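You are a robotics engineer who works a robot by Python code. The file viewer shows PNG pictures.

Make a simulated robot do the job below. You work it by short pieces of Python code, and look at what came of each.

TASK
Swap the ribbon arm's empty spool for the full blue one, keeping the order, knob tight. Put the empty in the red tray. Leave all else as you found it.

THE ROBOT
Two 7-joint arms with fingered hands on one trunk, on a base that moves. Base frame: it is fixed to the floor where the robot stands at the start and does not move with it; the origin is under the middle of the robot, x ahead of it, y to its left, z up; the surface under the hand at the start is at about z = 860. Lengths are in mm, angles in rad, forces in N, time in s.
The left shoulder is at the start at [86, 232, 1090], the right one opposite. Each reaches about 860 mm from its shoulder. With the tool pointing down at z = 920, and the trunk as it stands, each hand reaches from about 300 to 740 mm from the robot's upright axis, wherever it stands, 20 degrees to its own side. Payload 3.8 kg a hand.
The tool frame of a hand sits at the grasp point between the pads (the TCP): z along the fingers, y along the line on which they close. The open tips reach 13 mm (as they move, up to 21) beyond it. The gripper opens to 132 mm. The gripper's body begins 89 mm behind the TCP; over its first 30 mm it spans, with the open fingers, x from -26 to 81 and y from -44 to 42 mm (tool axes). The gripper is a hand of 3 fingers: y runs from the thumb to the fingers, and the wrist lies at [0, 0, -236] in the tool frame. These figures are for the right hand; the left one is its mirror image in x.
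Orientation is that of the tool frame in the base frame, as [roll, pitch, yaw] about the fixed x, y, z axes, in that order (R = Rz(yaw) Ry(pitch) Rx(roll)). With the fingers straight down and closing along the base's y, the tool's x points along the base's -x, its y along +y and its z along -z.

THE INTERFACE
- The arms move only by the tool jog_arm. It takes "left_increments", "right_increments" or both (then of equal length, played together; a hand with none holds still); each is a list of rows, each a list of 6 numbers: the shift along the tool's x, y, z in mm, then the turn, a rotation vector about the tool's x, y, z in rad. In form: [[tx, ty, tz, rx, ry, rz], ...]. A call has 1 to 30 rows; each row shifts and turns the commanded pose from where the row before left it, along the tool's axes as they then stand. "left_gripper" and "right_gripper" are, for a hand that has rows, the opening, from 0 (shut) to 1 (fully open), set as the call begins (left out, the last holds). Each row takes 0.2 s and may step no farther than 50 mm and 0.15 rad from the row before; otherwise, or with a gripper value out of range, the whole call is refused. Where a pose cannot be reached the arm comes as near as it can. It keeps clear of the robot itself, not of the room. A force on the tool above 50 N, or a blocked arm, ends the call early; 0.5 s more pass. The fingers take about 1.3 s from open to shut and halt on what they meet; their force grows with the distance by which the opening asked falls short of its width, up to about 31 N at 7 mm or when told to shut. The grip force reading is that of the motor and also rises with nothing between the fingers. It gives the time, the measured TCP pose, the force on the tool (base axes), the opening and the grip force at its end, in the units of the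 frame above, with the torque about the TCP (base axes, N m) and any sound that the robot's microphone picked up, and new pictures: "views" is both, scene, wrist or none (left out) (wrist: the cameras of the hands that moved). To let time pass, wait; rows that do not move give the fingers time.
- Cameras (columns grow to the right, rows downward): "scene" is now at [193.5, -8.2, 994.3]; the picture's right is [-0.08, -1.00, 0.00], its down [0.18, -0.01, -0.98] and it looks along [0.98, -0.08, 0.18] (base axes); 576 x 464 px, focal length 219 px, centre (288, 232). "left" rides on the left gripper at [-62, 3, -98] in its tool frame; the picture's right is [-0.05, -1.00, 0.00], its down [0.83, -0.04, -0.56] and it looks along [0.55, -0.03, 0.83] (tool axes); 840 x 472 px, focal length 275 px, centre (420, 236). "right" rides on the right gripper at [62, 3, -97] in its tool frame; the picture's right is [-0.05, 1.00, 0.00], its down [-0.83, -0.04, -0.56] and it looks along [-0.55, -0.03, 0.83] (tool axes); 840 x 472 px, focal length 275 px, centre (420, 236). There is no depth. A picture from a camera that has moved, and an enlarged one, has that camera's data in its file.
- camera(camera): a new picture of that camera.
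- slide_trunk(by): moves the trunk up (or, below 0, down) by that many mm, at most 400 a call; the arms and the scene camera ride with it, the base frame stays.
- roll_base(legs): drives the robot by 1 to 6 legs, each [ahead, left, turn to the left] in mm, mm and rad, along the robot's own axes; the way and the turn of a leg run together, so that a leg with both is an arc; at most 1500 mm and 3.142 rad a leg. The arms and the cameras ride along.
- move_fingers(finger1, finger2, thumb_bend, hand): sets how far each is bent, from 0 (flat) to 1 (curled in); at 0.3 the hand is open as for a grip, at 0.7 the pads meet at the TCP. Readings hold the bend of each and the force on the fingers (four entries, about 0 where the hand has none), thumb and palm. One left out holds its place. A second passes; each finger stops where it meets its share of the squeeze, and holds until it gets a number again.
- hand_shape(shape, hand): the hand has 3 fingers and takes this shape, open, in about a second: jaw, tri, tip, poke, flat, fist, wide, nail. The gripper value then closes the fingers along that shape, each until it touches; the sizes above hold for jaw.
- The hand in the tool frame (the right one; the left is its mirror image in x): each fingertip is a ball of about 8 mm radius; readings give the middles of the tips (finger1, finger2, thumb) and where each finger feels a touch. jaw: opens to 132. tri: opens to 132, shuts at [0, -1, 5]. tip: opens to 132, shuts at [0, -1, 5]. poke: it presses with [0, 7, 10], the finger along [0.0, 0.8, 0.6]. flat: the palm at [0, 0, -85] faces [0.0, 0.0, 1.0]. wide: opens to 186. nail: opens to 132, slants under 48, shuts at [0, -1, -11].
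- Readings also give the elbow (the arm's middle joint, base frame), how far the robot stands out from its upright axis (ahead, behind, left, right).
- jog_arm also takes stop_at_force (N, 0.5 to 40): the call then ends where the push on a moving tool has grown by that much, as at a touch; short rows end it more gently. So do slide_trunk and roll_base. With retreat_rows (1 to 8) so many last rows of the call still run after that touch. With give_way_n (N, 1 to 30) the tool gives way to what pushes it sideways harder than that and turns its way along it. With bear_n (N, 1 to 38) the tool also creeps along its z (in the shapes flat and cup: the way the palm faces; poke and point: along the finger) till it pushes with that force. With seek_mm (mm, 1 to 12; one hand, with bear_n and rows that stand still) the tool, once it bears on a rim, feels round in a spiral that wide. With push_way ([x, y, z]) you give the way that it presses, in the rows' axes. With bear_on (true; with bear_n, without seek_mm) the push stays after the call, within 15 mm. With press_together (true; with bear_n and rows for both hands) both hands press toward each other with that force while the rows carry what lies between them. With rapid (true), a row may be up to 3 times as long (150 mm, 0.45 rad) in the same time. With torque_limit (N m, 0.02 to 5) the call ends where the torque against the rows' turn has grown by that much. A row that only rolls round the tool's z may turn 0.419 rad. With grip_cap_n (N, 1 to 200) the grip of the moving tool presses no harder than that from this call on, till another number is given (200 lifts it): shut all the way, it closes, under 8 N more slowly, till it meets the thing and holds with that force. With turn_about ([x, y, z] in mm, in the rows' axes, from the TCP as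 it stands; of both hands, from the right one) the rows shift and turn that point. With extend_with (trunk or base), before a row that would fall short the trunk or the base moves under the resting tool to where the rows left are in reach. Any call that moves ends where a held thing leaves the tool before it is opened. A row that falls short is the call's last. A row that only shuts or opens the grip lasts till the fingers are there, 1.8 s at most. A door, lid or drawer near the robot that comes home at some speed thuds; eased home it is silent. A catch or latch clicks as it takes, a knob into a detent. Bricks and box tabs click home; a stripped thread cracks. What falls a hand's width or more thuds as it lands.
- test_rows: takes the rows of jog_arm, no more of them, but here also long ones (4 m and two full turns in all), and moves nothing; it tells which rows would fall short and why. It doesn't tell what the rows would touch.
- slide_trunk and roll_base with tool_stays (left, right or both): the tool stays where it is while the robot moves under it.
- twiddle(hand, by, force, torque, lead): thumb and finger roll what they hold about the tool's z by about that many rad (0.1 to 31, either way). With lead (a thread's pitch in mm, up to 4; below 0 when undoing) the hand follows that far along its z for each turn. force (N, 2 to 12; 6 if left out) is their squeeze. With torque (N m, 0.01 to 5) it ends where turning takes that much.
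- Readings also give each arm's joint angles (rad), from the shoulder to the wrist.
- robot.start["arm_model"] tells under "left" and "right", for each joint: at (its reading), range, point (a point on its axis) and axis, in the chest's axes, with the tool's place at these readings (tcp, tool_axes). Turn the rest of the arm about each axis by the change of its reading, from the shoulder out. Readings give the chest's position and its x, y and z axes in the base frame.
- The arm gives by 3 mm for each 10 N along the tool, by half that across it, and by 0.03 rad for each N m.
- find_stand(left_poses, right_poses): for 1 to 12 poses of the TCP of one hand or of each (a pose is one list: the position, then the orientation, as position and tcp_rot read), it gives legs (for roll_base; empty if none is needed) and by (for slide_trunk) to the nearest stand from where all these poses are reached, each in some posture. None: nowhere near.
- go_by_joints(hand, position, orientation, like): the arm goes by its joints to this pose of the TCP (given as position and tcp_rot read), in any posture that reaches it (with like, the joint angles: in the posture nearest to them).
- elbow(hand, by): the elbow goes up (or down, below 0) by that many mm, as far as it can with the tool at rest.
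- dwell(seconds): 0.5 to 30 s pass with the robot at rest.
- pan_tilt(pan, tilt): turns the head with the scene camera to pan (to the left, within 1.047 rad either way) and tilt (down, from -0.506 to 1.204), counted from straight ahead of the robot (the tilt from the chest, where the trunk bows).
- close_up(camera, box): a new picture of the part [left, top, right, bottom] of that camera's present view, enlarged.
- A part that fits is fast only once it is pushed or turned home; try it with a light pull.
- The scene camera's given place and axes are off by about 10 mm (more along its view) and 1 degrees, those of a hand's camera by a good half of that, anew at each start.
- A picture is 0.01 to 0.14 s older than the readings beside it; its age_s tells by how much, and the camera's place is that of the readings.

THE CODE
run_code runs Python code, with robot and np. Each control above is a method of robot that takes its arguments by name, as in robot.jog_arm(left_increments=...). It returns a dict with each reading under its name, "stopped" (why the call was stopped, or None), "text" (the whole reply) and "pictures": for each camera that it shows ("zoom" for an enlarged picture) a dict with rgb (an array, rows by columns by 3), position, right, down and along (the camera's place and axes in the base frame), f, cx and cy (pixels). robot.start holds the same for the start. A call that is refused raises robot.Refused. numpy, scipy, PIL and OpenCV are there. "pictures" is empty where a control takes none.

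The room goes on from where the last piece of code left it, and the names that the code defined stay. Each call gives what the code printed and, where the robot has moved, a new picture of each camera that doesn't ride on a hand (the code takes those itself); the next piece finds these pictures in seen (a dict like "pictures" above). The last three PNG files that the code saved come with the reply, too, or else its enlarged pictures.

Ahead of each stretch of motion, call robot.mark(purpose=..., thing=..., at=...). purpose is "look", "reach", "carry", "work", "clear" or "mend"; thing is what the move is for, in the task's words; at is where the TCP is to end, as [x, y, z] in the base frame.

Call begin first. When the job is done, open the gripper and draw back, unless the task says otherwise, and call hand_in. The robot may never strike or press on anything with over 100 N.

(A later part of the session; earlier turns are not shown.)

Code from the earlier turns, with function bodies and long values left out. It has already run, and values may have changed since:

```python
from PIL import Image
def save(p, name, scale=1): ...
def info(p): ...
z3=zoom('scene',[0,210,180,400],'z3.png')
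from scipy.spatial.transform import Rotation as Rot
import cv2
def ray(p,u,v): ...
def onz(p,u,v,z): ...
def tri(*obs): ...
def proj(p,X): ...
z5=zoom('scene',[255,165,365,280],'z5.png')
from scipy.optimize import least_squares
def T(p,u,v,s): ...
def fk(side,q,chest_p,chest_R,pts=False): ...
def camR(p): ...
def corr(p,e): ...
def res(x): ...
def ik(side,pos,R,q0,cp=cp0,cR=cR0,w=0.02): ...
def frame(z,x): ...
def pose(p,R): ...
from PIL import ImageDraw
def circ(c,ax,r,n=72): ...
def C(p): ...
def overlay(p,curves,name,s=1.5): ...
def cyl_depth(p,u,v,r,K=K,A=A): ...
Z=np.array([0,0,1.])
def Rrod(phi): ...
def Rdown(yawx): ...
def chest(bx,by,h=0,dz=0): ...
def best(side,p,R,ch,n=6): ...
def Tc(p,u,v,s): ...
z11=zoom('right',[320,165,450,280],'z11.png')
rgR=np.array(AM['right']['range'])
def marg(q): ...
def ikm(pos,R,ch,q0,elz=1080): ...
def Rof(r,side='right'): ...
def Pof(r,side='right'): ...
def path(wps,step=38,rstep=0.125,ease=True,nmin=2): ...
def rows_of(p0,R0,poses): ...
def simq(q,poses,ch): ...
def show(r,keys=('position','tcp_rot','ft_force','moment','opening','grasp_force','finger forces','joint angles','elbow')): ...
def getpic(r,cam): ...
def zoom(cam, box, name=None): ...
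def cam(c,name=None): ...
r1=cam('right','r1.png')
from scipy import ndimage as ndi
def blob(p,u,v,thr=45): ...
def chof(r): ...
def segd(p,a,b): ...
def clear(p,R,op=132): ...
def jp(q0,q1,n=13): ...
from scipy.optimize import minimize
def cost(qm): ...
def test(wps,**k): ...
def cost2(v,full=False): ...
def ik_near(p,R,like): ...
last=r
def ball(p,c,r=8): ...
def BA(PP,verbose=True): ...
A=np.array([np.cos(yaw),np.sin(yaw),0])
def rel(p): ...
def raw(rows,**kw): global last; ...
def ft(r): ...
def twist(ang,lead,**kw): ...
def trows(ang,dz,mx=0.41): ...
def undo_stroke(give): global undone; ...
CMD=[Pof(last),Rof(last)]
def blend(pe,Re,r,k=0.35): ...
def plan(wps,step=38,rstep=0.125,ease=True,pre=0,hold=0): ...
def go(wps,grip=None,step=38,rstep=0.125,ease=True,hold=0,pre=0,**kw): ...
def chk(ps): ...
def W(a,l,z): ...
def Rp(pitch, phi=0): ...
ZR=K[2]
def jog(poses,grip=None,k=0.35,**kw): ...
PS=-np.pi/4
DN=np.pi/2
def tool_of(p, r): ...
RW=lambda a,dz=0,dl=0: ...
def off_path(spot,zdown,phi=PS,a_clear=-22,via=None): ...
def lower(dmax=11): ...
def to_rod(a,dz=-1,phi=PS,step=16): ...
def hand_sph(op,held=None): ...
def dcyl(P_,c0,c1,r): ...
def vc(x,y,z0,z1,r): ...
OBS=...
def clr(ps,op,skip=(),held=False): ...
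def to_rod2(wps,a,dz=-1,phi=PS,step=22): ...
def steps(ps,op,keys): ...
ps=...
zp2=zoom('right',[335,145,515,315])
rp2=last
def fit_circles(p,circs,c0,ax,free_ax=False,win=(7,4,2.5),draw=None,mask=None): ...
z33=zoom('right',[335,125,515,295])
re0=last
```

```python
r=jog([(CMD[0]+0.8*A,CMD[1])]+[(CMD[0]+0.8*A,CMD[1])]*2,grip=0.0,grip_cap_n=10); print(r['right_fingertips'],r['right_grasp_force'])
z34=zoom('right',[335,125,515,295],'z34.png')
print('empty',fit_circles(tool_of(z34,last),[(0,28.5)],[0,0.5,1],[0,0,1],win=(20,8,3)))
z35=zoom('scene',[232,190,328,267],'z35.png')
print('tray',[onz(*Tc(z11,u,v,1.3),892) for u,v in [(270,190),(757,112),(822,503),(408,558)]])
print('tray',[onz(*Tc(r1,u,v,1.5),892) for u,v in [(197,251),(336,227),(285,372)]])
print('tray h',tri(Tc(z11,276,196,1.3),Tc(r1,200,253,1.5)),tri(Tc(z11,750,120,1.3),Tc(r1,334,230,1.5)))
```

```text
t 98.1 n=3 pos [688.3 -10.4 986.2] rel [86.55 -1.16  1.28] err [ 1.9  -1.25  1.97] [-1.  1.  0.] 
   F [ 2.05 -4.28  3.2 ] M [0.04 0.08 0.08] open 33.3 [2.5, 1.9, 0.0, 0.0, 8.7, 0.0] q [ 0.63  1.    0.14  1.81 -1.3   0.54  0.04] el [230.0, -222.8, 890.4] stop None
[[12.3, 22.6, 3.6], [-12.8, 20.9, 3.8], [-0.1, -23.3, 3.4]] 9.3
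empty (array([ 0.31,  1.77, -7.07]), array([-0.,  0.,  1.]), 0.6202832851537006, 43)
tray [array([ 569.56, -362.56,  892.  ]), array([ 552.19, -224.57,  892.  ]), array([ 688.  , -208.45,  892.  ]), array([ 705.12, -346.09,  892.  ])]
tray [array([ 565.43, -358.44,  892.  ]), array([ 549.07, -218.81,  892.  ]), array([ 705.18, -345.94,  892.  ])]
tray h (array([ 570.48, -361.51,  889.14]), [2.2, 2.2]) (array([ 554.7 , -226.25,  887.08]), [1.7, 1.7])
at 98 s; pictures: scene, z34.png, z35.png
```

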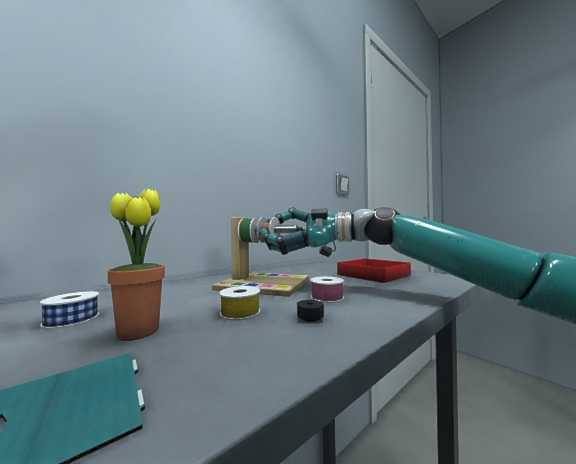

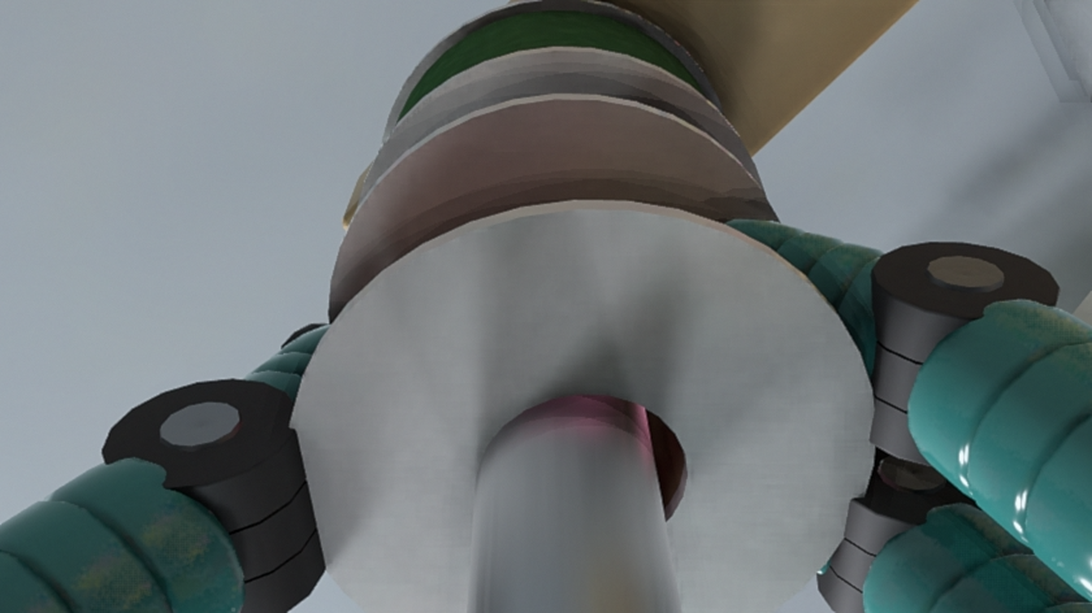

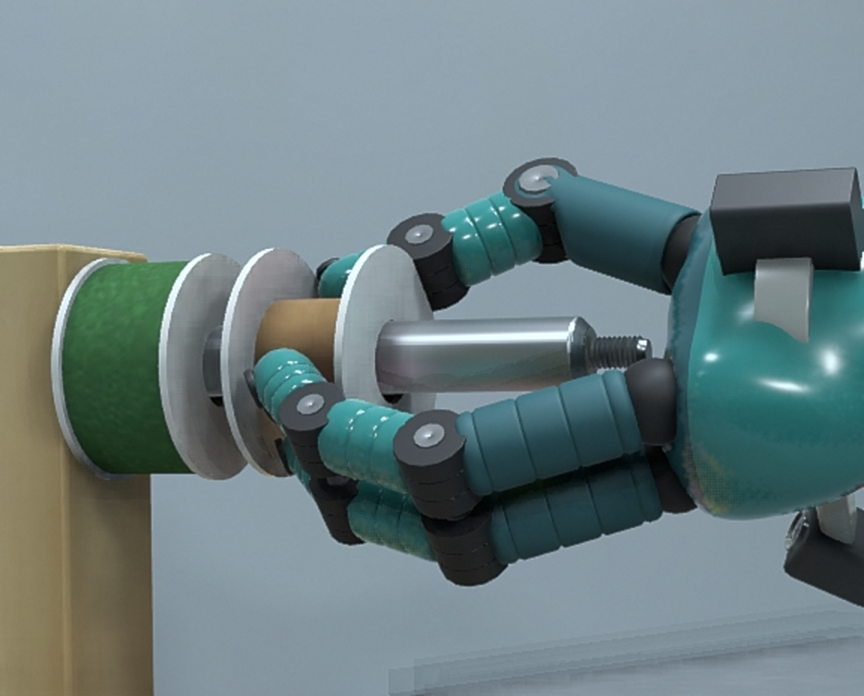

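```python
TR=rel([628,-285,0])[:2]; print(TR)
OBS_tray=True
st0=(W(rel(CMD[0])[0]-3,-2.2,ZR+2.3),Rrod(PS))
ps=[st0]+path([st0,(W(-23,-2.2,ZR+2.3),Rrod(PS))],step=18,ease=False)
ps+=path([ps[-1],(W(-48,-22,ZR+2),Rp(0.2,PS*0.9)),(W(-120,-150,955),Rp(1.3,PS*0.2)),(W(*TR,915),Rp(DN,0)),(W(*TR,890),Rp(DN,0))])
clr(ps,33,held=(-12,21),skip=('rod','stud'))
if chk(ps):
    robot.mark(purpose='carry', thing='the empty spool: into the red tray', at=W(*TR,884).tolist())
    r=jog(ps); print(r['right_grasp_force'],r['right_fingertips'])
    r18=cam('right','r18.png')
    uv=proj(C(getpic(robot.camera(camera='scene'),'scene')),W(*TR,900))
    z36=zoom('scene',[uv[0]-48,uv[1]-45,uv[0]+48,uv[1]+32],'z36.png')
```

```text
[-134.5  -174.88]
{'green': (17, 0.0), 'post': (36, 0.0), 'pink': (32, 4.5), 'table': (9, 22.0)}
23 every row is in reach
t 103.2 n=23 pos [ 626.6 -284.3  888.9] rel [-135.13 -173.45  -96.02] err [-0.64  1.43 -1.1 ] [ 1. -0. -1.] 
   F [ 0.12 -0.49  0.4 ] M [ 0.02 -0.    0.  ] open 32.2 [3.5, 4.2, 0.0, 0.1, 7.0, 0.0] q [-0.94  2.56  0.7   0.58 -0.62  1.4   0.51] el [353.4, -158.8, 1152.1] stop None
10.6 [[12.3, 22.6, 3.6], [-12.8, 20.9, 3.8], [0.0, -20.8, 2.5]]
at 103 s; pictures: scene, r18.png, z36.png
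```

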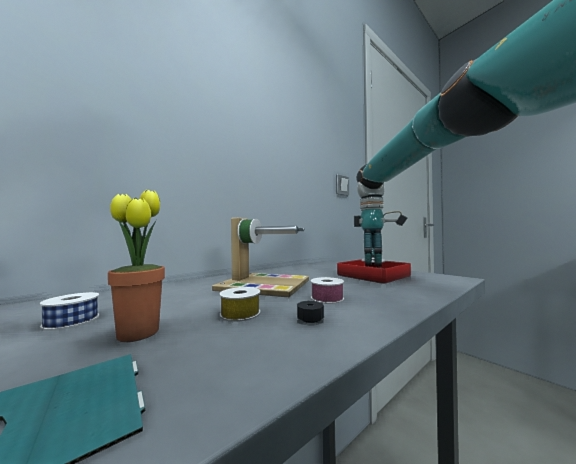

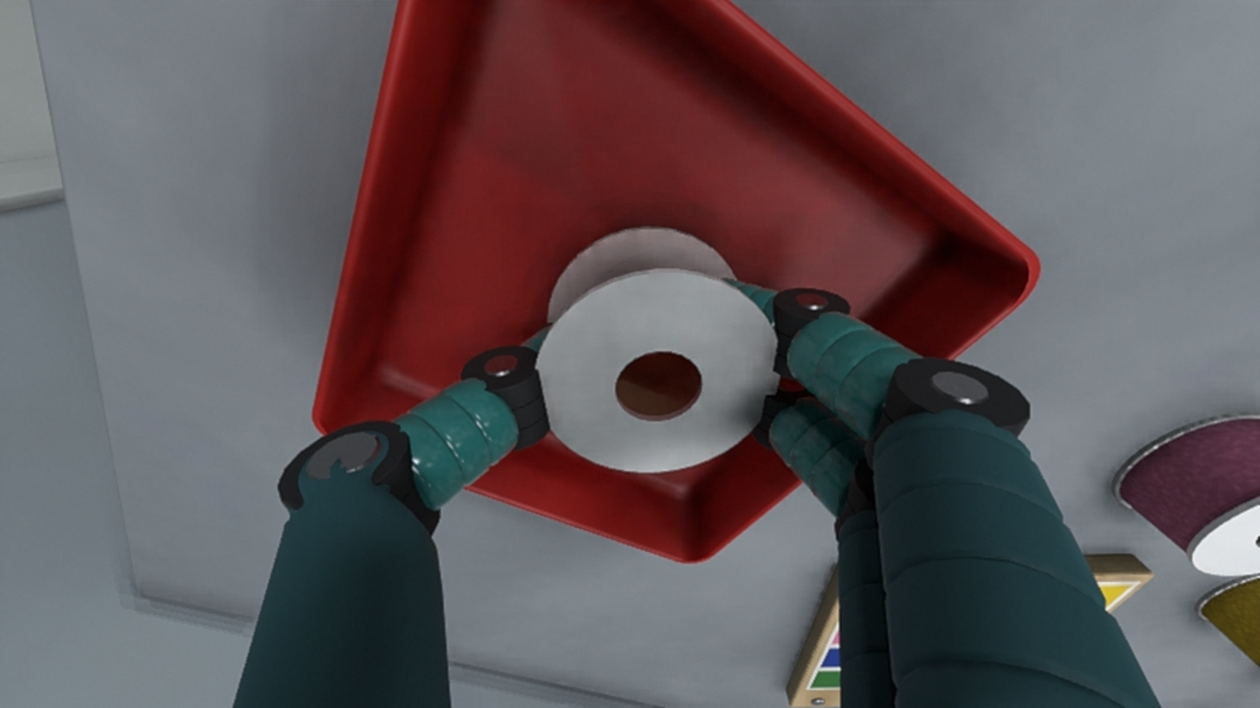

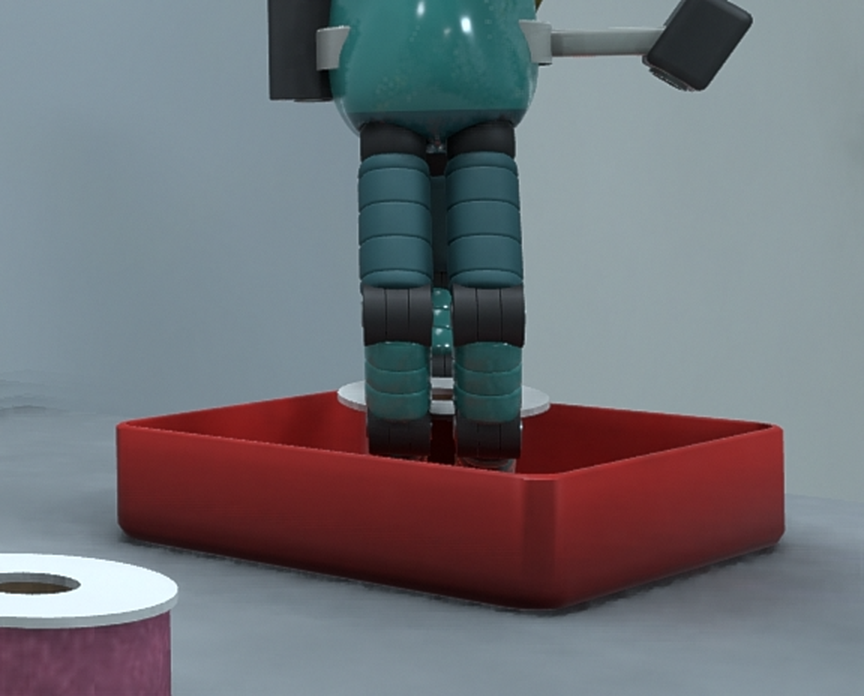

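```python
r=lower(12)
if r['stopped']:
    robot.mark(purpose='clear', thing='the empty spool', at=(CMD[0]+30*Z).tolist())
    r=jog([tuple(CMD)],grip=0.6,k=0)
    r19=cam('right','r19.png')
for k_ in ('pink',): pass
sc=getpic(robot.camera(camera='scene'),'scene')
BL=np.array([663.0,311.3,0]); 
def Wb(dx,dy,z): return np.array([BL[0]+dx,BL[1]+dy,z])
ps=path([tuple(CMD),(CMD[0]+45*Z,CMD[1]),(np.array([630,-170,1020.]),Rp(DN,PS*0.2)),(np.array([645,0,1055.]),Rp(DN,PS*0.5)),(np.array([665,200,1010.]),Rp(DN,PS*0.9)),(Wb(0,-10,950),Rp(DN,PS)),(Wb(0,0,925),Rp(DN,PS))],step=42)
clr(ps,79); chk(ps)
clr([ps[-1],(Wb(0,0,882),Rp(DN,PS))],79)
```

```text
t 105.2 n=7 pos [ 625.7 -284.3  879.9] rel [-135.83 -172.88 -105.02] err [-1.11  1.5   2.28] [ 0. -0. -1.] 
   F [-0.28 -0.03  0.6 ] M [ 0.03  0.   -0.05] open 32.6 [4.4, 4.1, 0.1, 0.0, 8.3, 0.0] q [-0.94  2.56  0.69  0.6  -0.61  1.38  0.51] el [356.7, -159.2, 1150.5] stop stopped in row 7 (right hand): the force on the tool changed by as much as was asked; the commanded pose now lies on the row's line, as far along as the tool got
  > stopped in row 7 (right hand): the force on the tool changed by as much as was asked; the commanded pose now lies on the row's line, as far along as the tool got
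t 106.8 n=1 pos [ 625.7 -284.5  879.8] rel [-135.96 -173.03 -105.12] err [-0.85  0.82 -0.1 ] [-2.  0. -0.] 
   F [ 0.25 -0.33  0.9 ] M [-0.01 -0.    0.01] open 78.0 [0.1, 0.0, 0.0, 0.0, 0.1, 0.0] q [-0.94  2.56  0.69  0.6  -0.61  1.37  0.51] el [356.7, -159.2, 1150.5] stop None
{'green': (31, 10.0), 'post': (29, 10.5), 'tulN': (1, 15.0), 'tulF': (11, 18.0), 'blue': (24, 18.0), 'table': (24, 0.0)}
19 right hand would fall short: row 8, 9, 10, 11, 12, 13, 14, 15, 16, 17, 18 (row 8: joint 2 at its end (1 is at the shoulder); short by 16.0 mm and 0.017 rad; another posture of the arm reaches the last pose; with extend_with the robot looks for a place from which the rows are in reach)
{'tulF': (10, 0.5), 'blue': (9, 1.0), 'table': (8, 1.0)}
at 107 s; pictures: scene, r19.png
```

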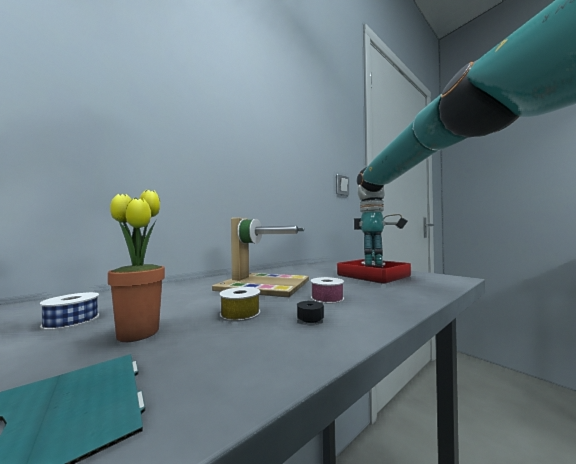

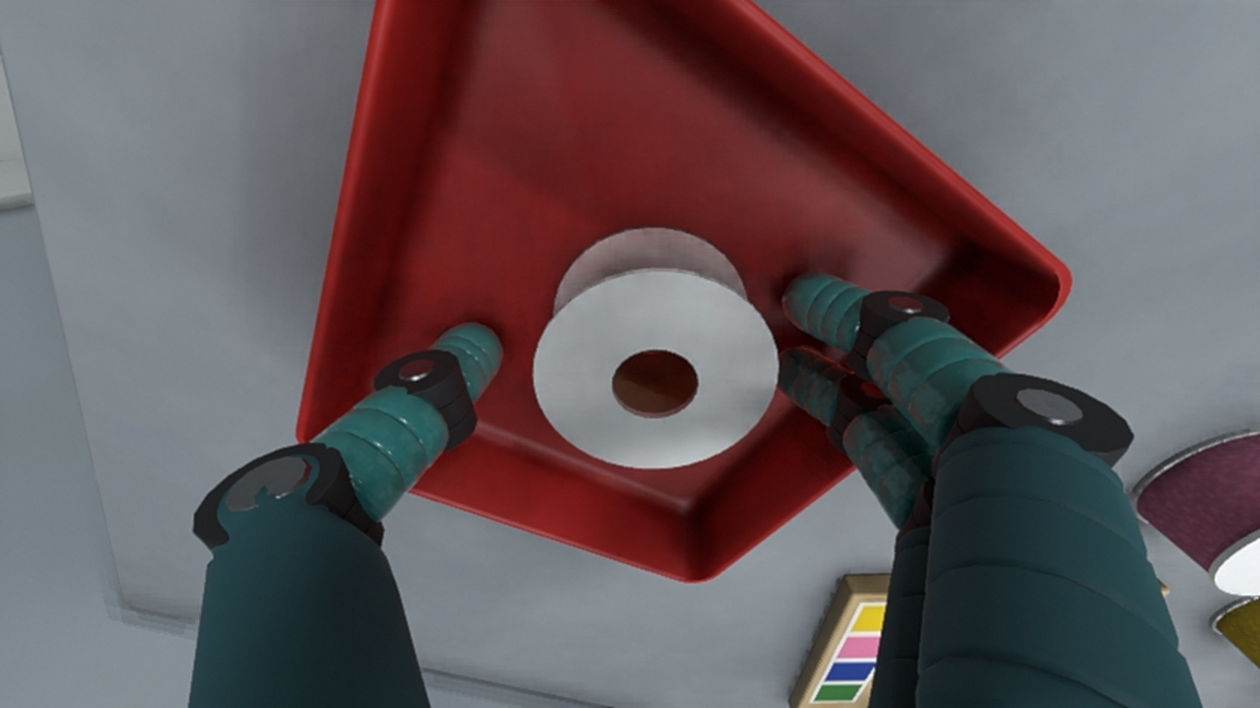

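```python
ch=chof(last); qn=np.array(last['right_joint angles']); print(ch[0])
def plen(ps): return np.linalg.norm(np.diff([x[0] for x in ps],axis=0),axis=1).sum()
tail=[(np.array([690,190,1015.]),Rp(DN,PS*0.9)),(Wb(3,-14,955),Rp(DN,PS)),(Wb(0,0,925),Rp(DN,PS))]
for via in [[((560,-200,960),1.2),((540,-80,1000),1.0),((610,60,1040),1.3)],
            [((540,-220,950),1.2),((500,-100,980),1.0),((590,60,1020),1.3)],
            [((560,-220,960),0.9),((540,-120,1000),0.5),((600,40,1040),1.0)],
            [((520,-220,940),1.57),((440,-100,940),1.57),((560,70,1000),1.57)],
            [((570,-220,980),1.1),((560,-120,1060),0.7),((620,40,1065),1.1)],
            [((570,-220,980),1.1),((560,-120,1050),1.0),((620,40,1060),1.3)]]:
    ps=path([tuple(CMD),(CMD[0]+40*Z,CMD[1])]+[(np.array(p,float),Rp(t,PS*f)) for (p,t),f in zip(via,(0.1,0.3,0.6))]+tail,step=44,rstep=0.135)
    print(via,round(plen(ps))); chk(ps)
```

```text
[ 100.6  274.2 1075.6]
[((560, -200, 960), 1.2), ((540, -80, 1000), 1.0), ((610, 60, 1040), 1.3)] 746
19 right hand would fall short: row 12, 13, 14, 15, 16, 17, 18, 19 (row 12: joint 2 at its end (1 is at the shoulder); short by 17.0 mm and 0.035 rad; another posture of the arm reaches the last pose; with extend_with the robot looks for a place from which the rows are in reach)
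[((540, -220, 950), 1.2), ((500, -100, 980), 1.0), ((590, 60, 1020), 1.3)] 782
20 right hand would fall short: row 13, 14, 15, 16, 17, 18, 19, 20 (row 13: joint 2 at its end (1 is at the shoulder); short by 15.0 mm and 0.035 rad; another posture of the arm reaches the last pose; with extend_with the robot looks for a place from which the rows are in reach)
[((560, -220, 960), 0.9), ((540, -120, 1000), 0.5), ((600, 40, 1040), 1.0)] 753
23 right hand would fall short: row 16, 17, 18, 19, 20, 21, 22, 23 (row 16: joint 2 at its end (1 is at the shoulder); short by 8.0 mm and 0.017 rad; another posture of the arm reaches the last pose; with extend_with the robot looks for a place from which the rows are in reach)
[((520, -220, 940), 1.57), ((440, -100, 940), 1.57), ((560, 70, 1000), 1.57)] 852
22 right hand would fall short: row 14, 15, 16, 17, 18, 19, 20, 21 (row 14: joint 2 at its end (1 is at the shoulder); short by 30.0 mm and 0.035 rad; another posture of the arm reaches the last pose; with extend_with the robot looks for a place from which the rows are in reach)
[((570, -220, 980), 1.1), ((560, -120, 1060), 0.7), ((620, 40, 1065), 1.1)] 767
21 right hand would fall short: row 14, 15, 16, 17, 18, 19, 20, 21 (row 14: joint 2 at its end (1 is at the shoulder); short by 17.0 mm and 0.052 rad; another posture of the arm reaches the last pose; with extend_with the robot looks for a place from which the rows are in reach)
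[((570, -220, 980), 1.1), ((560, -120, 1050), 1.0), ((620, 40, 1060), 1.3)] 758
20 right hand would fall short: row 13, 14, 15, 16, 17, 18, 19, 20 (row 13: joint 2 at its end (1 is at the shoulder); short by 31.0 mm and 0.07 rad; another posture of the arm reaches the last pose; with extend_with the robot looks for a place from which the rows are in reach)
at 107 s; pictures: scene
```

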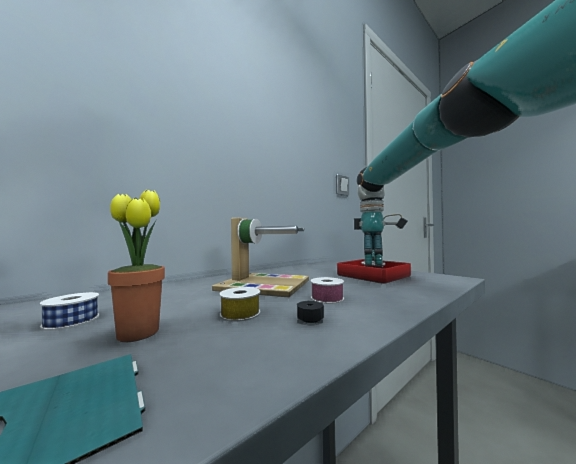

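```python
def ik_lim(p,R,like,w=0.5):
    def f(q):
        pp,RR=fk('right',q,*ch); return np.concatenate([(pp-p),Rot.from_matrix(RR@R.T).as_rotvec()*300,w*(q-like)])
    s=least_squares(f,np.clip(like,rgR[:,0]+1e-3,rgR[:,1]-1e-3),bounds=(rgR[:,0],rgR[:,1])); return s.x,np.linalg.norm(s.fun[:6])
for (pa,ta),(pb,tb),like in [(((620,-270,950),DN),((640,60,1070),DN),[2.3,1.1,-1.6,1.5,-1.1,1.7,0.8]),
                             (((600,-200,1020),1.3),((640,60,1070),1.4),[2.3,1.1,-1.6,1.5,-1.1,1.7,0.8]),
                             (((600,-200,1020),1.3),((640,60,1070),1.4),[1.9,1.1,-1.0,1.5,-1.5,1.8,0.8]),
                             (((570,-150,1040),1.0),((620,30,1070),1.1),[1.7,1.1,-0.9,1.8,-1.5,1.5,0.8]),
                             (((570,-150,1040),1.0),((680,190,1040),1.5),[2.0,0.8,-1.0,1.4,-1.5,1.7,0.6])]:
    qa,e=ik_lim(np.array(pa,float),Rp(ta,PS*0.2),qn); qb,e2=ik_lim(np.array(pb,float),Rp(tb,PS*0.7),np.array(like)); print(qa,round(e,1),qb,round(e2,1))
    J=jp(qa,qb,9); print('  len',round(plen(J)),[x[0].round().tolist() for x in J]); clr(J,79)
```

```text
[-0.74  2.51  0.67  0.68 -0.71  1.48  0.42] 0.0 [ 2.45  1.09 -1.6   1.24 -1.14  1.76  1.01] 0.0
  len 826 [[620.0, -270.0, 950.0], [564.0, -350.0, 1031.0], [504.0, -397.0, 1036.0], [482.0, -396.0, 986.0], [509.0, -340.0, 929.0], [565.0, -242.0, 904.0], [615.0, -125.0, 926.0], [641.0, -18.0, 986.0], [640.0, 60.0, 1070.0]]
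{'stud': (26, 6.5), 'rod': (6, 7.0), 'green': (21, 7.5), 'post': (36, 7.5), 'table': (13, 5.0)}
[-0.39  2.19  0.87  1.2  -0.94  1.43  0.75] 0.0 [ 2.43  1.23 -1.55  1.42 -1.16  1.6   1.06] 0.0
  len 492 [[600.0, -200.0, 1020.0], [572.0, -250.0, 1036.0], [556.0, -271.0, 1021.0], [562.0, -256.0, 992.0], [585.0, -206.0, 968.0], [613.0, -133.0, 964.0], [634.0, -53.0, 982.0], [643.0, 15.0, 1019.0], [640.0, 60.0, 1070.0]]
{'stud': (20, 5.5), 'rod': (2, 6.5), 'green': (22, 7.0), 'post': (37, 7.5)}
[-0.39  2.19  0.87  1.2  -0.94  1.43  0.75] 0.0 [ 2.06  1.14 -0.94  1.41 -1.45  1.88  1.14] 0.0
  len 503 [[600.0, -200.0, 1020.0], [568.0, -251.0, 1038.0], [547.0, -276.0, 1027.0], [545.0, -269.0, 1000.0], [563.0, -231.0, 976.0], [592.0, -168.0, 968.0], [620.0, -91.0, 982.0], [637.0, -11.0, 1017.0], [640.0, 60.0, 1070.0]]
{'stud': (25, 6.0), 'rod': (10, 7.0), 'green': (31, 7.5)}
[-0.5   1.88  1.22  1.59 -1.04  1.28  0.95] 0.0 [ 1.82  1.43 -0.74  1.74 -1.39  1.57  1.15] 0.0
  len 245 [[570.0, -150.0, 1040.0], [564.0, -165.0, 1040.0], [563.0, -168.0, 1033.0], [569.0, -157.0, 1025.0], [581.0, -132.0, 1019.0], [594.0, -97.0, 1019.0], [607.0, -54.0, 1028.0], [616.0, -10.0, 1045.0], [620.0, 30.0, 1070.0]]
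{'stud': (38, 6.0), 'rod': (34, 6.0)}
[-0.5   1.88  1.22  1.59 -1.04  1.28  0.95] 0.0 [ 2.19  0.71 -1.07  1.02 -1.54  1.87  1.16] 0.0
  len 670 [[570.0, -150.0, 1040.0], [556.0, -219.0, 1028.0], [555.0, -246.0, 987.0], [576.0, -221.0, 936.0], [614.0, -151.0, 900.0], [651.0, -53.0, 895.0], [674.0, 49.0, 920.0], [682.0, 133.0, 968.0], [680.0, 190.0, 1040.0]]
{'stud': (-18, 6.0), 'rod': (-17, 6.0), 'green': (-21, 6.5), 'post': (-28, 6.5), 'tulN': (33, 8.0), 'pink': (19, 4.5), 'table': (3, 5.0)}
at 107 s; pictures: none, as the robot has not moved
```

```python
ps=path([tuple(CMD),(CMD[0]+42*Z,CMD[1]),(np.array([600,-235,985.]),Rp(1.3,PS*0.1)),(np.array([572,-145,1050.]),Rp(0.95,PS*0.3))],step=42,rstep=0.135)
clr(ps,79)
if chk(ps):
    robot.mark(purpose='reach', thing='the full blue spool', at=Wb(0,0,882).tolist())
    r=jog(ps)
ch=chof(last); qn=np.array(last['right_joint angles'])
OBSK=[k for k in OBS]
def minclr(J,op):
    c,rr=hand_sph(op); return min(min((dcyl(p+c@R.T,*OBS[k])-rr).min() for k in ('stud','rod','green','post','tulN')) for p,R in J)
goal=np.array([690,190,1015.]); Rg=Rp(DN,PS)
def cost3(qb):
    J=jp(qn,qb,9); pz=np.array([x[0][2] for x in J]); sink=min(pz[0],pz[-1])-pz.min()
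    rot=sum(Rot.from_matrix(J[i][1].T@J[i+1][1]).magnitude() for i in range(8))+Rot.from_matrix(J[-1][1].T@Rg).magnitude()
    return plen(J)+np.linalg.norm(J[-1][0]-goal)+120*rot+10*max(0,50-minclr(J,79))+20*max(0,sink-25)+1500*max(0,qb[1]-1.45)+1500*max(0,1.5-qb[0])+2000*np.maximum(0,0.3-marg(qb)).sum()+5*max(0,1065-pz[-1])+5*max(0,J[-1][0][1]-60)
v0=np.array([1.82,1.43,-0.74,1.74,-1.39,1.57,1.15])
s_=minimize(cost3,v0,method='Nelder-Mead',options=dict(maxfev=1200,xatol=0.01,fatol=0.5,initial_simplex=np.vstack([v0,v0+0.12*np.eye(7)]))); qb=s_.x; print(qb,s_.fun)
J=jp(qn,qb,9); print(round(plen(J)),[x[0].round().tolist() for x in J],J[-1][1][:,2]); clr(J,79)
```

```text
{'table': (23, 0.0)}
8 every row is in reach
t 108.8 n=8 pos [ 572.4 -144.6 1050.8] rel [-88.22 -31.14  65.88] err [0.56 0.05 0.8 ] [-2. -0. -1.] 
   F [-0.04  0.42 -0.4 ] M [-0.01 -0.01  0.  ] open 78.2 [0.0, 0.1, 0.0, 0.0, 0.0, 0.0] q [ 0.02  1.83  0.78  1.62 -1.05  1.3   0.9 ] el [183.1, -273.8, 1149.6] stop None
[ 1.5   1.45 -0.34  1.73 -1.39  1.69  1.11] 491.60844322825847
148 [[572.0, -146.0, 1052.0], [568.0, -150.0, 1049.0], [568.0, -147.0, 1044.0], [571.0, -138.0, 1040.0], [576.0, -122.0, 1038.0], [583.0, -101.0, 1039.0], [590.0, -76.0, 1043.0], [596.0, -49.0, 1053.0], [601.0, -21.0, 1066.0]] [ 0.34  0.33 -0.88]
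{}
at 109 s; pictures: scene
```

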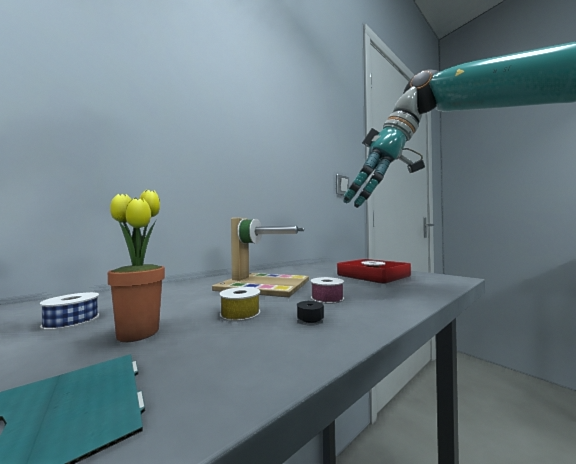

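```python
def byj(p,R,like):
    global last
    r=robot.go_by_joints(hand='right',position=[float(v) for v in p],orientation=Rot.from_matrix(R).as_euler('xyz').tolist(),like=[float(v) for v in like]); last=r
    blend(np.array(p),R,r,0.35); print('t',r['clock'],Pof(r),np.array(r['right_joint angles']),r['stopped']); return r
def tail_ps(): return plan([(np.array([650,90,1062.]),Rp(1.35,PS*0.75)),(np.array([688,210,1025.]),Rp(DN,PS)),(Wb(8,-28,975),Rp(DN,PS))],step=42,rstep=0.13)
ps=plan([(np.array([600,-25,1066.]),Rp(1.1,PS*0.55)),(np.array([650,90,1062.]),Rp(1.35,PS*0.75)),(np.array([688,210,1025.]),Rp(DN,PS)),(Wb(8,-28,975),Rp(DN,PS))],step=42,rstep=0.13)
if not chk(ps):
    pb,Rb=fk('right',qb,*ch); r=byj(pb,Rb,qb); ps=tail_ps()
o=clr(ps,79)
if chk(ps) and min(v[0] for v in o.values())>15:
    r=jog(ps)
    r20=cam('right','r20.png')
    z37=zoom('scene',[0,170,200,350],'z37.png')
```

```text
13 every row is in reach
{'tulN': (20, 10.5)}
13 every row is in reach
t 113.4 n=13 pos [672.3 284.3 978.4] rel [261.45 236.57  -6.52] err [ 1.64 -0.05  3.4 ] [-0.  1.  3.] 
   F [0.11 0.3  0.5 ] M [ 0.03  0.02 -0.03] open 78.2 [0.1, 0.0, 0.0, 0.0, 0.0, 0.0] q [ 2.21  0.46 -1.23  0.83 -1.49  1.77  0.97] el [463.2, 80.4, 1151.2] stop None
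at 113 s; pictures: scene, r20.png, z37.png
```

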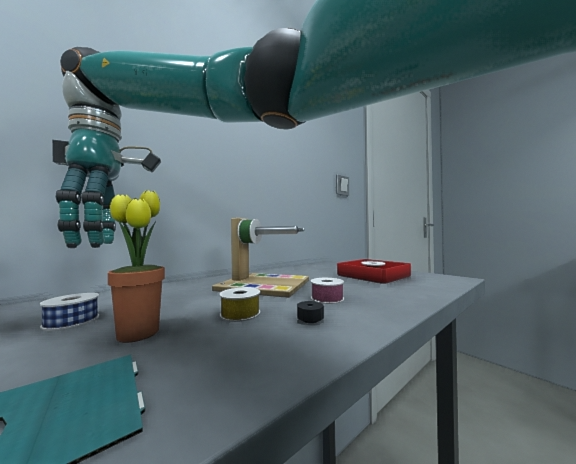

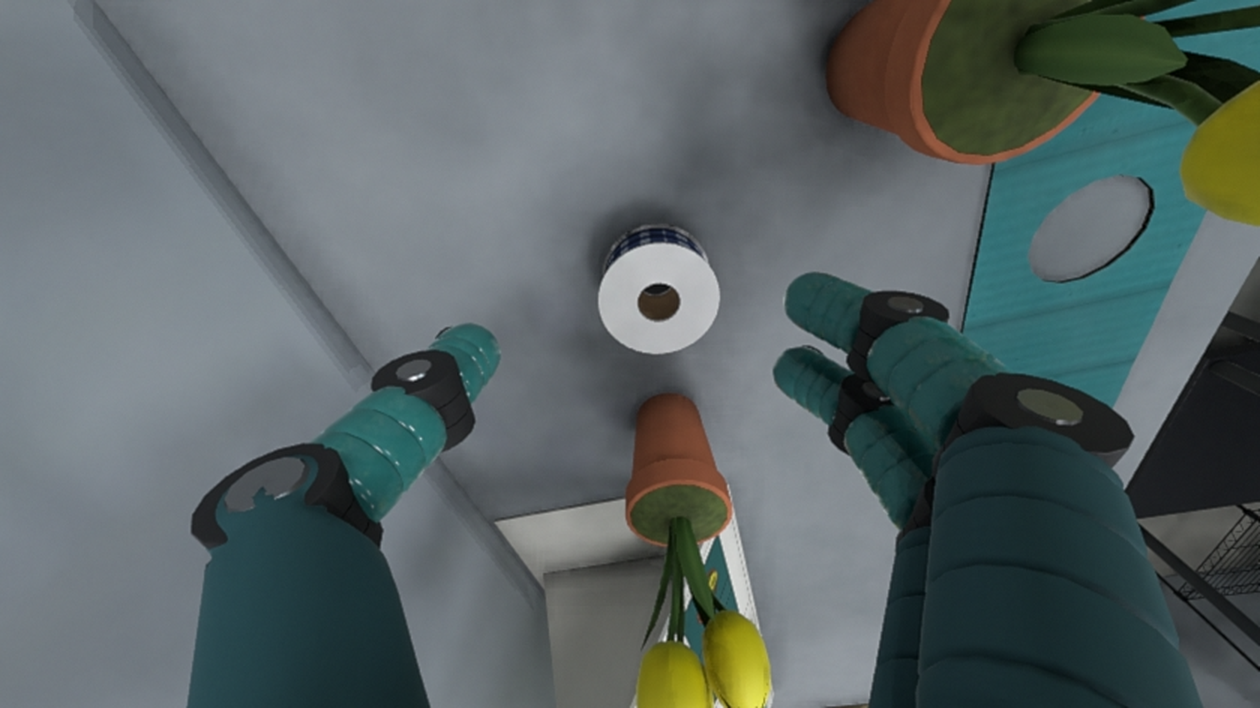

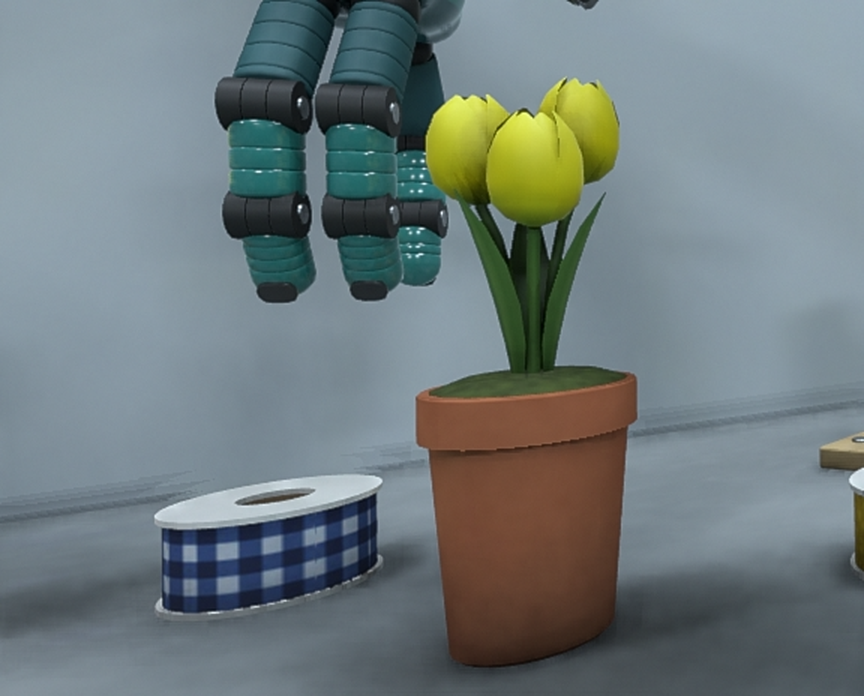

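```python
zb=zoom('right',[380,140,500,250])
c,ax,e,n=fit_circles(C(zb),[(0,28.5),(0,10.25)],[663,311.3,892.6],[0,0,-1],win=(25,10,3),draw='o1.png'); print(c,e,n)
print(onz(*Tc(r20,658.5,302,1.5),892.6))
print('far tulips',tri(Tc(z5,225,193,1.5),Tc(z3,152,228,1.5),Tc(r20,735,660,1.5)),tri(Tc(z5,279,162,1.5),Tc(z3,225,200,1.5),Tc(r20,673,690,1.5)))
print('far soil',tri(Tc(z5,247,337,1.5),Tc(r20,678,520,1.5)))
print('near tulips',tri(Tc(z5,509,148,1.5),Tc(z37,534,168,1.5)),tri(Tc(z5,581,100,1.5),Tc(z37,582,128,1.5)),tri(Tc(z5,494,130,1.5),Tc(z37,468,150,1.5)))
```

```text
[663.54 310.02 893.7 ] 0.24311032736477317 233
[663.63 310.01 892.6 ]
far tulips (array([ 650.36,  409.92, 1002.72]), [0.6, 0.2, 0.7]) (array([ 673.52,  397.3 , 1016.43]), [0.9, 1.2, 2.1])
far soil (array([666.29, 411.03, 940.19]), [0.6, 0.6])
near tulips (array([ 547.16,  227.39, 1002.77]), [0.2, 0.2]) (array([ 571.82,  215.59, 1018.13]), [0.4, 0.4]) (array([ 575.01,  245.74, 1010.87]), [0.6, 0.6])
at 113 s; pictures: o1.png
```

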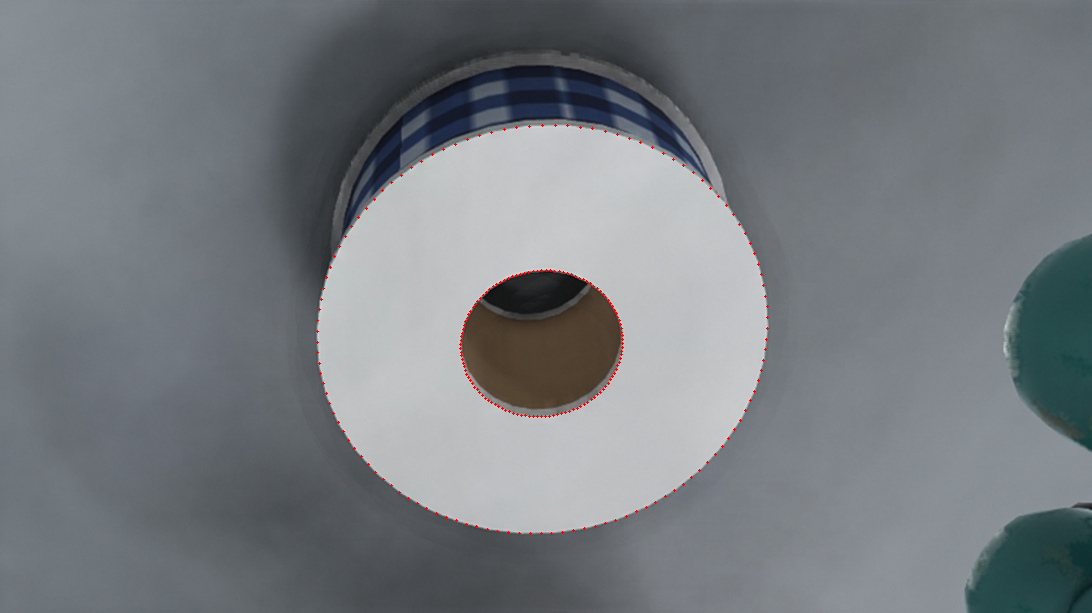

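```python
BL=np.array([663.6,310.2,0])
OBS.update({'potN':vc(564,228,860,940,30),'tulN':vc(563,229,940,1032,31),'potF':vc(666,411,860,940,30),'tulF':vc(666,411,940,1032,28),'blue':vc(663.6,310.2,860,893,29)})
ps=plan([(Wb(1.5,-4,925),Rp(DN,PS)),(Wb(0.5,0,905),Rp(DN,PS)),(Wb(0.5,0,882.5),Rp(DN,PS))],step=20)
o=clr(ps,79)
if chk(ps):
    robot.mark(purpose='reach', thing='the full blue spool', at=Wb(0.5,0,882.5).tolist())
    r=jog(ps)
    zb1=zoom('right',[335,145,515,315])
    c,ax,e,n=fit_circles(tool_of(zb1,last),[(0,28.5),(0,10.25)],[0,0.5,-10],[0,0,1],win=(25,10,3)); print('before',c,e,n)
    if np.hypot(c[0],c[1])<3.5 and -14<c[2]<-7:
        r=jog([tuple(CMD)]*2,grip=0.0,grip_cap_n=14); print(r['right_fingertips'],r['right_grasp_force'])
        zb2=zoom('right',[335,145,515,315]); rb2=last
        print('after',fit_circles(tool_of(zb2,last),[(0,28.5),(0,10.25)],c,[0,0,1],win=(25,10,3),draw='o1.png'))
```

```text
{'potN': (39, 5.0), 'tulN': (22, 0.0), 'tulF': (17, 4.0), 'blue': (10, 6.0), 'table': (8, 6.0)}
7 every row is in reach
t 115.3 n=7 pos [664.3 309.7 883.5] rel [ 271.41  261.27 -101.42] err [-0.16 -0.51  1.  ] [-0.  1.  3.] 
   F [-0.59  0.23  0.1 ] M [ 0.03 -0.01  0.  ] open 78.2 [0.1, 0.0, 0.0, 0.0, 0.1, 0.1] q [ 2.08  0.41 -1.28  0.91 -1.55  1.63  1.05] el [468.1, 81.5, 1102.0] stop None
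before [-0.56  0.46 -9.56] 0.19322483212161573 221
t 117.1 n=2 pos [664.2 309.7 883.5] rel [ 271.33  261.33 -101.42] err [-0.18 -0.27  0.65] [ 1. -1.  2.] 
   F [-0.22  0.83 -0.4 ] M [-0.02  0.03  0.02] open 50.5 [6.2, 6.5, 0.1, 0.0, 12.4, 0.0] q [ 2.08  0.41 -1.28  0.91 -1.55  1.63  1.05] el [468.1, 81.5, 1102.0] stop None
[[11.6, 31.8, 4.7], [-11.7, 32.8, 5.6], [0.4, -34.5, 3.7]] 14.2
after (array([-1.47,  1.26, -9.8 ]), array([ 0., -0.,  1.]), 0.318923695043983, 220)
at 117 s; pictures: scene, o1.png
```

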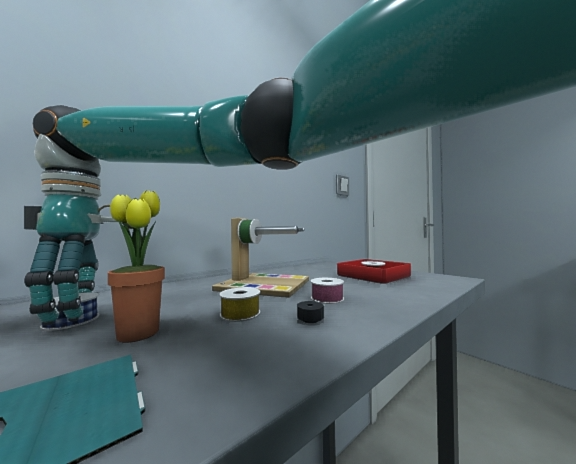

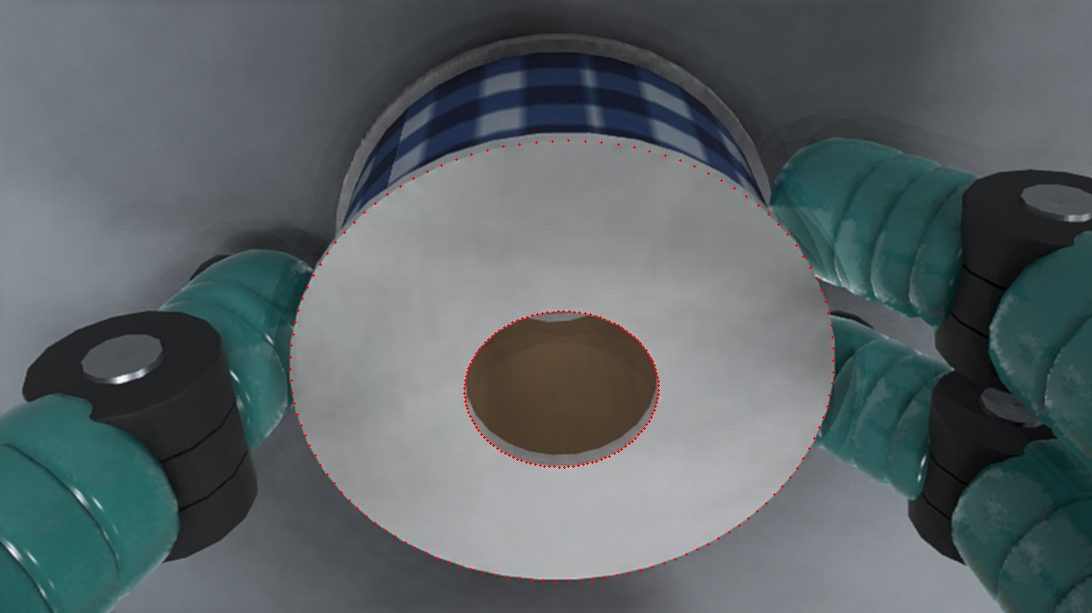

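```python
def axis_pose(c_tool,a,phi=PS,ax_tool=None,dz=0,dl=0):
    """TCP pose that puts the held thing's front-face centre on the rod's axis at depth a"""
    R=Rrod(phi)
    if ax_tool is not None:
        v=np.cross(ax_tool,[0,0,1.]); R=R@Rot.from_rotvec(v).as_matrix()
    return RW(a,dz,dl)-R@np.array(c_tool),R
cb=np.array([-1.3,1.2,-9.8])
pre=axis_pose(cb,-35)
c0=rel(CMD[0])
ps=plan([(W(c0[0]-2,c0[1]-6,912),Rp(DN,PS)),(W(232,165,945),Rp(DN,PS)),(W(100,122,962),Rp(1.4,PS)),(W(-12,82,975),Rp(0.9,PS)),(W(-42,16,ZR),Rp(0.17,PS)),pre],step=40)
o=clr(ps,50,held=(-10,23),skip=('blue',))
if chk(ps) and min(v[0] for k,v in o.items() if k not in('table','stud'))>15:
    robot.mark(purpose='carry', thing='the full blue spool: onto the ribbon arm', at=axis_pose(cb,74)[0].tolist())
    r=jog(ps)
    zb3=zoom('right',[335,125,515,315]); rb3=last
    print('in hand',fit_circles(tool_of(zb3,last),[(0,28.5),(0,10.25)],cb,[0,0,1],free_ax=True,win=(15,6,3),draw='o1.png'))
    z38=zoom('scene',[262,190,358,267],'z38.png')
```

```text
{'stud': (21, 14.5), 'rod': (29, 19.0), 'potN': (36, 0.5), 'tulN': (20, 2.0), 'tulF': (19, 0.0), 'pink': (28, 19.0), 'table': (17, 0.0)}
20 every row is in reach
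t 121.7 n=20 pos [601.2 -82.1 985.4] rel [-26.27  -1.18   0.48] err [-1.07  0.59  0.55] [ 2. -2.  0.] 
   F [-0.56 -0.84 -0.1 ] M [ 0.01  0.   -0.01] open 50.2 [6.7, 7.3, 0.1, 0.0, 12.0, 0.0] q [ 2.5   2.03 -2.58  1.93  0.92  0.68 -1.81] el [165.5, -277.4, 1139.7] stop None
in hand (array([-2.37,  2.88, -9.98]), array([ 0.01, -0.  ,  1.  ]), 0.2479844818579016, 205)
at 122 s; pictures: scene, o1.png, z38.png
```

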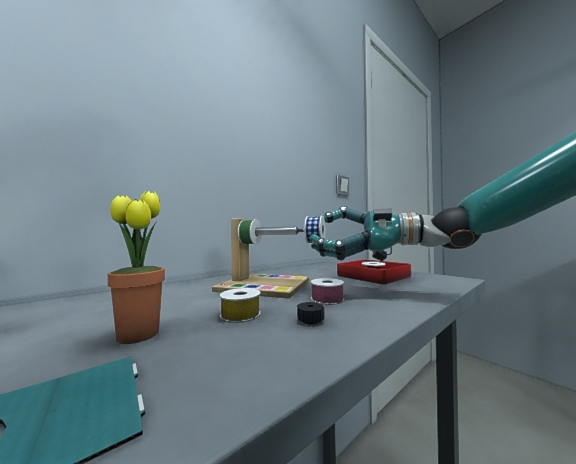

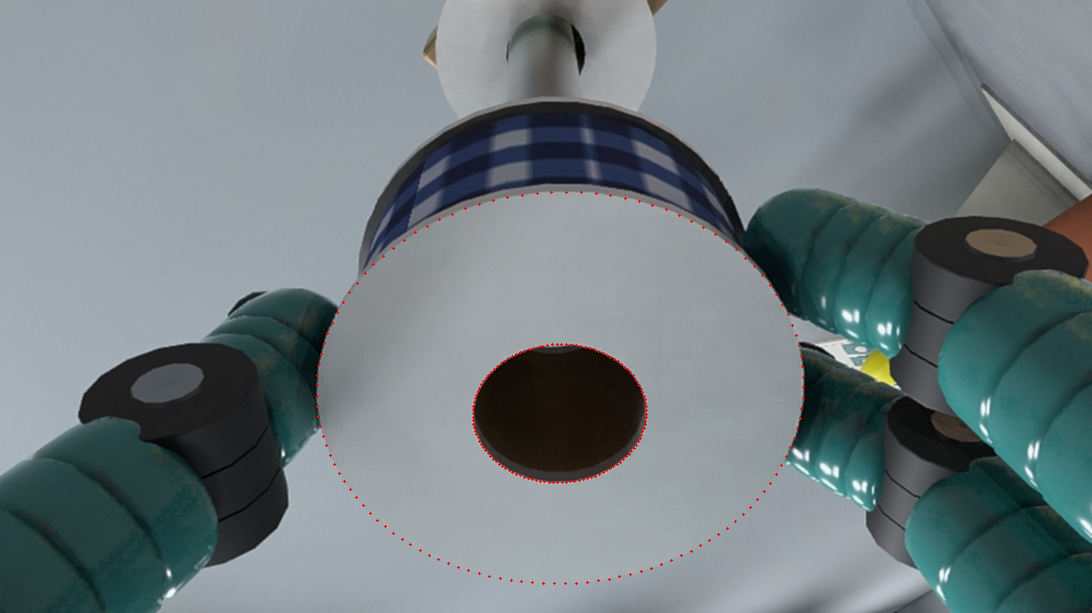

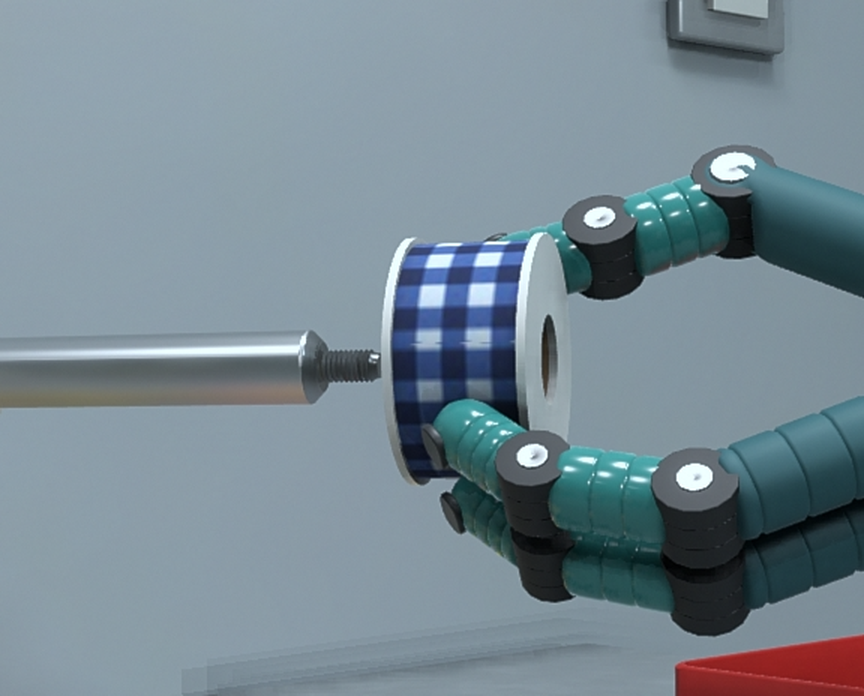

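```python
cb=np.array([-2.3,2.9,-10.0]); print('now',rel(Pof(last)+Rof(last)@cb),last['right_fingertips'])
def put_on(c,a_end,f=6,mid=None):
    p1=axis_pose(c,-24,dz=-0.3); p2=axis_pose(c,a_end,dz=-0.3)
    ps=path([tuple(CMD),p1],step=5,ease=False)+path([p1,p2],step=5,ease=False)
    return jog(ps,stop_at_force=f)
robot.mark(purpose='carry', thing='the full blue spool: onto the ribbon arm', at=axis_pose(cb,72)[0].tolist())
r=put_on(cb,72)
z39=zoom('right',[335,125,515,385],'z39.png')
z40=zoom('scene',[232,190,328,267],'z40.png')
```

```text
now [-36.27   2.5    0.04] [[11.6, 31.8, 4.7], [-11.7, 32.8, 5.6], [0.4, -34.5, 3.7]]
t 126.7 n=23 pos [685.9 -13.5 983.9] rel [82.72 -2.03 -1.02] err [ 0.72  1.65 -1.15] [ 2. -2.  0.] 
   F [-0.25 -0.31  0.3 ] M [-0.01 -0.01 -0.02] open 50.2 [6.6, 7.4, 0.0, 0.1, 12.2, 0.0] q [ 2.02  1.69 -2.07  1.83  1.34  0.65 -2.06] el [267.9, -251.2, 1152.2] stop None
at 127 s; pictures: scene, z39.png, z40.png
```

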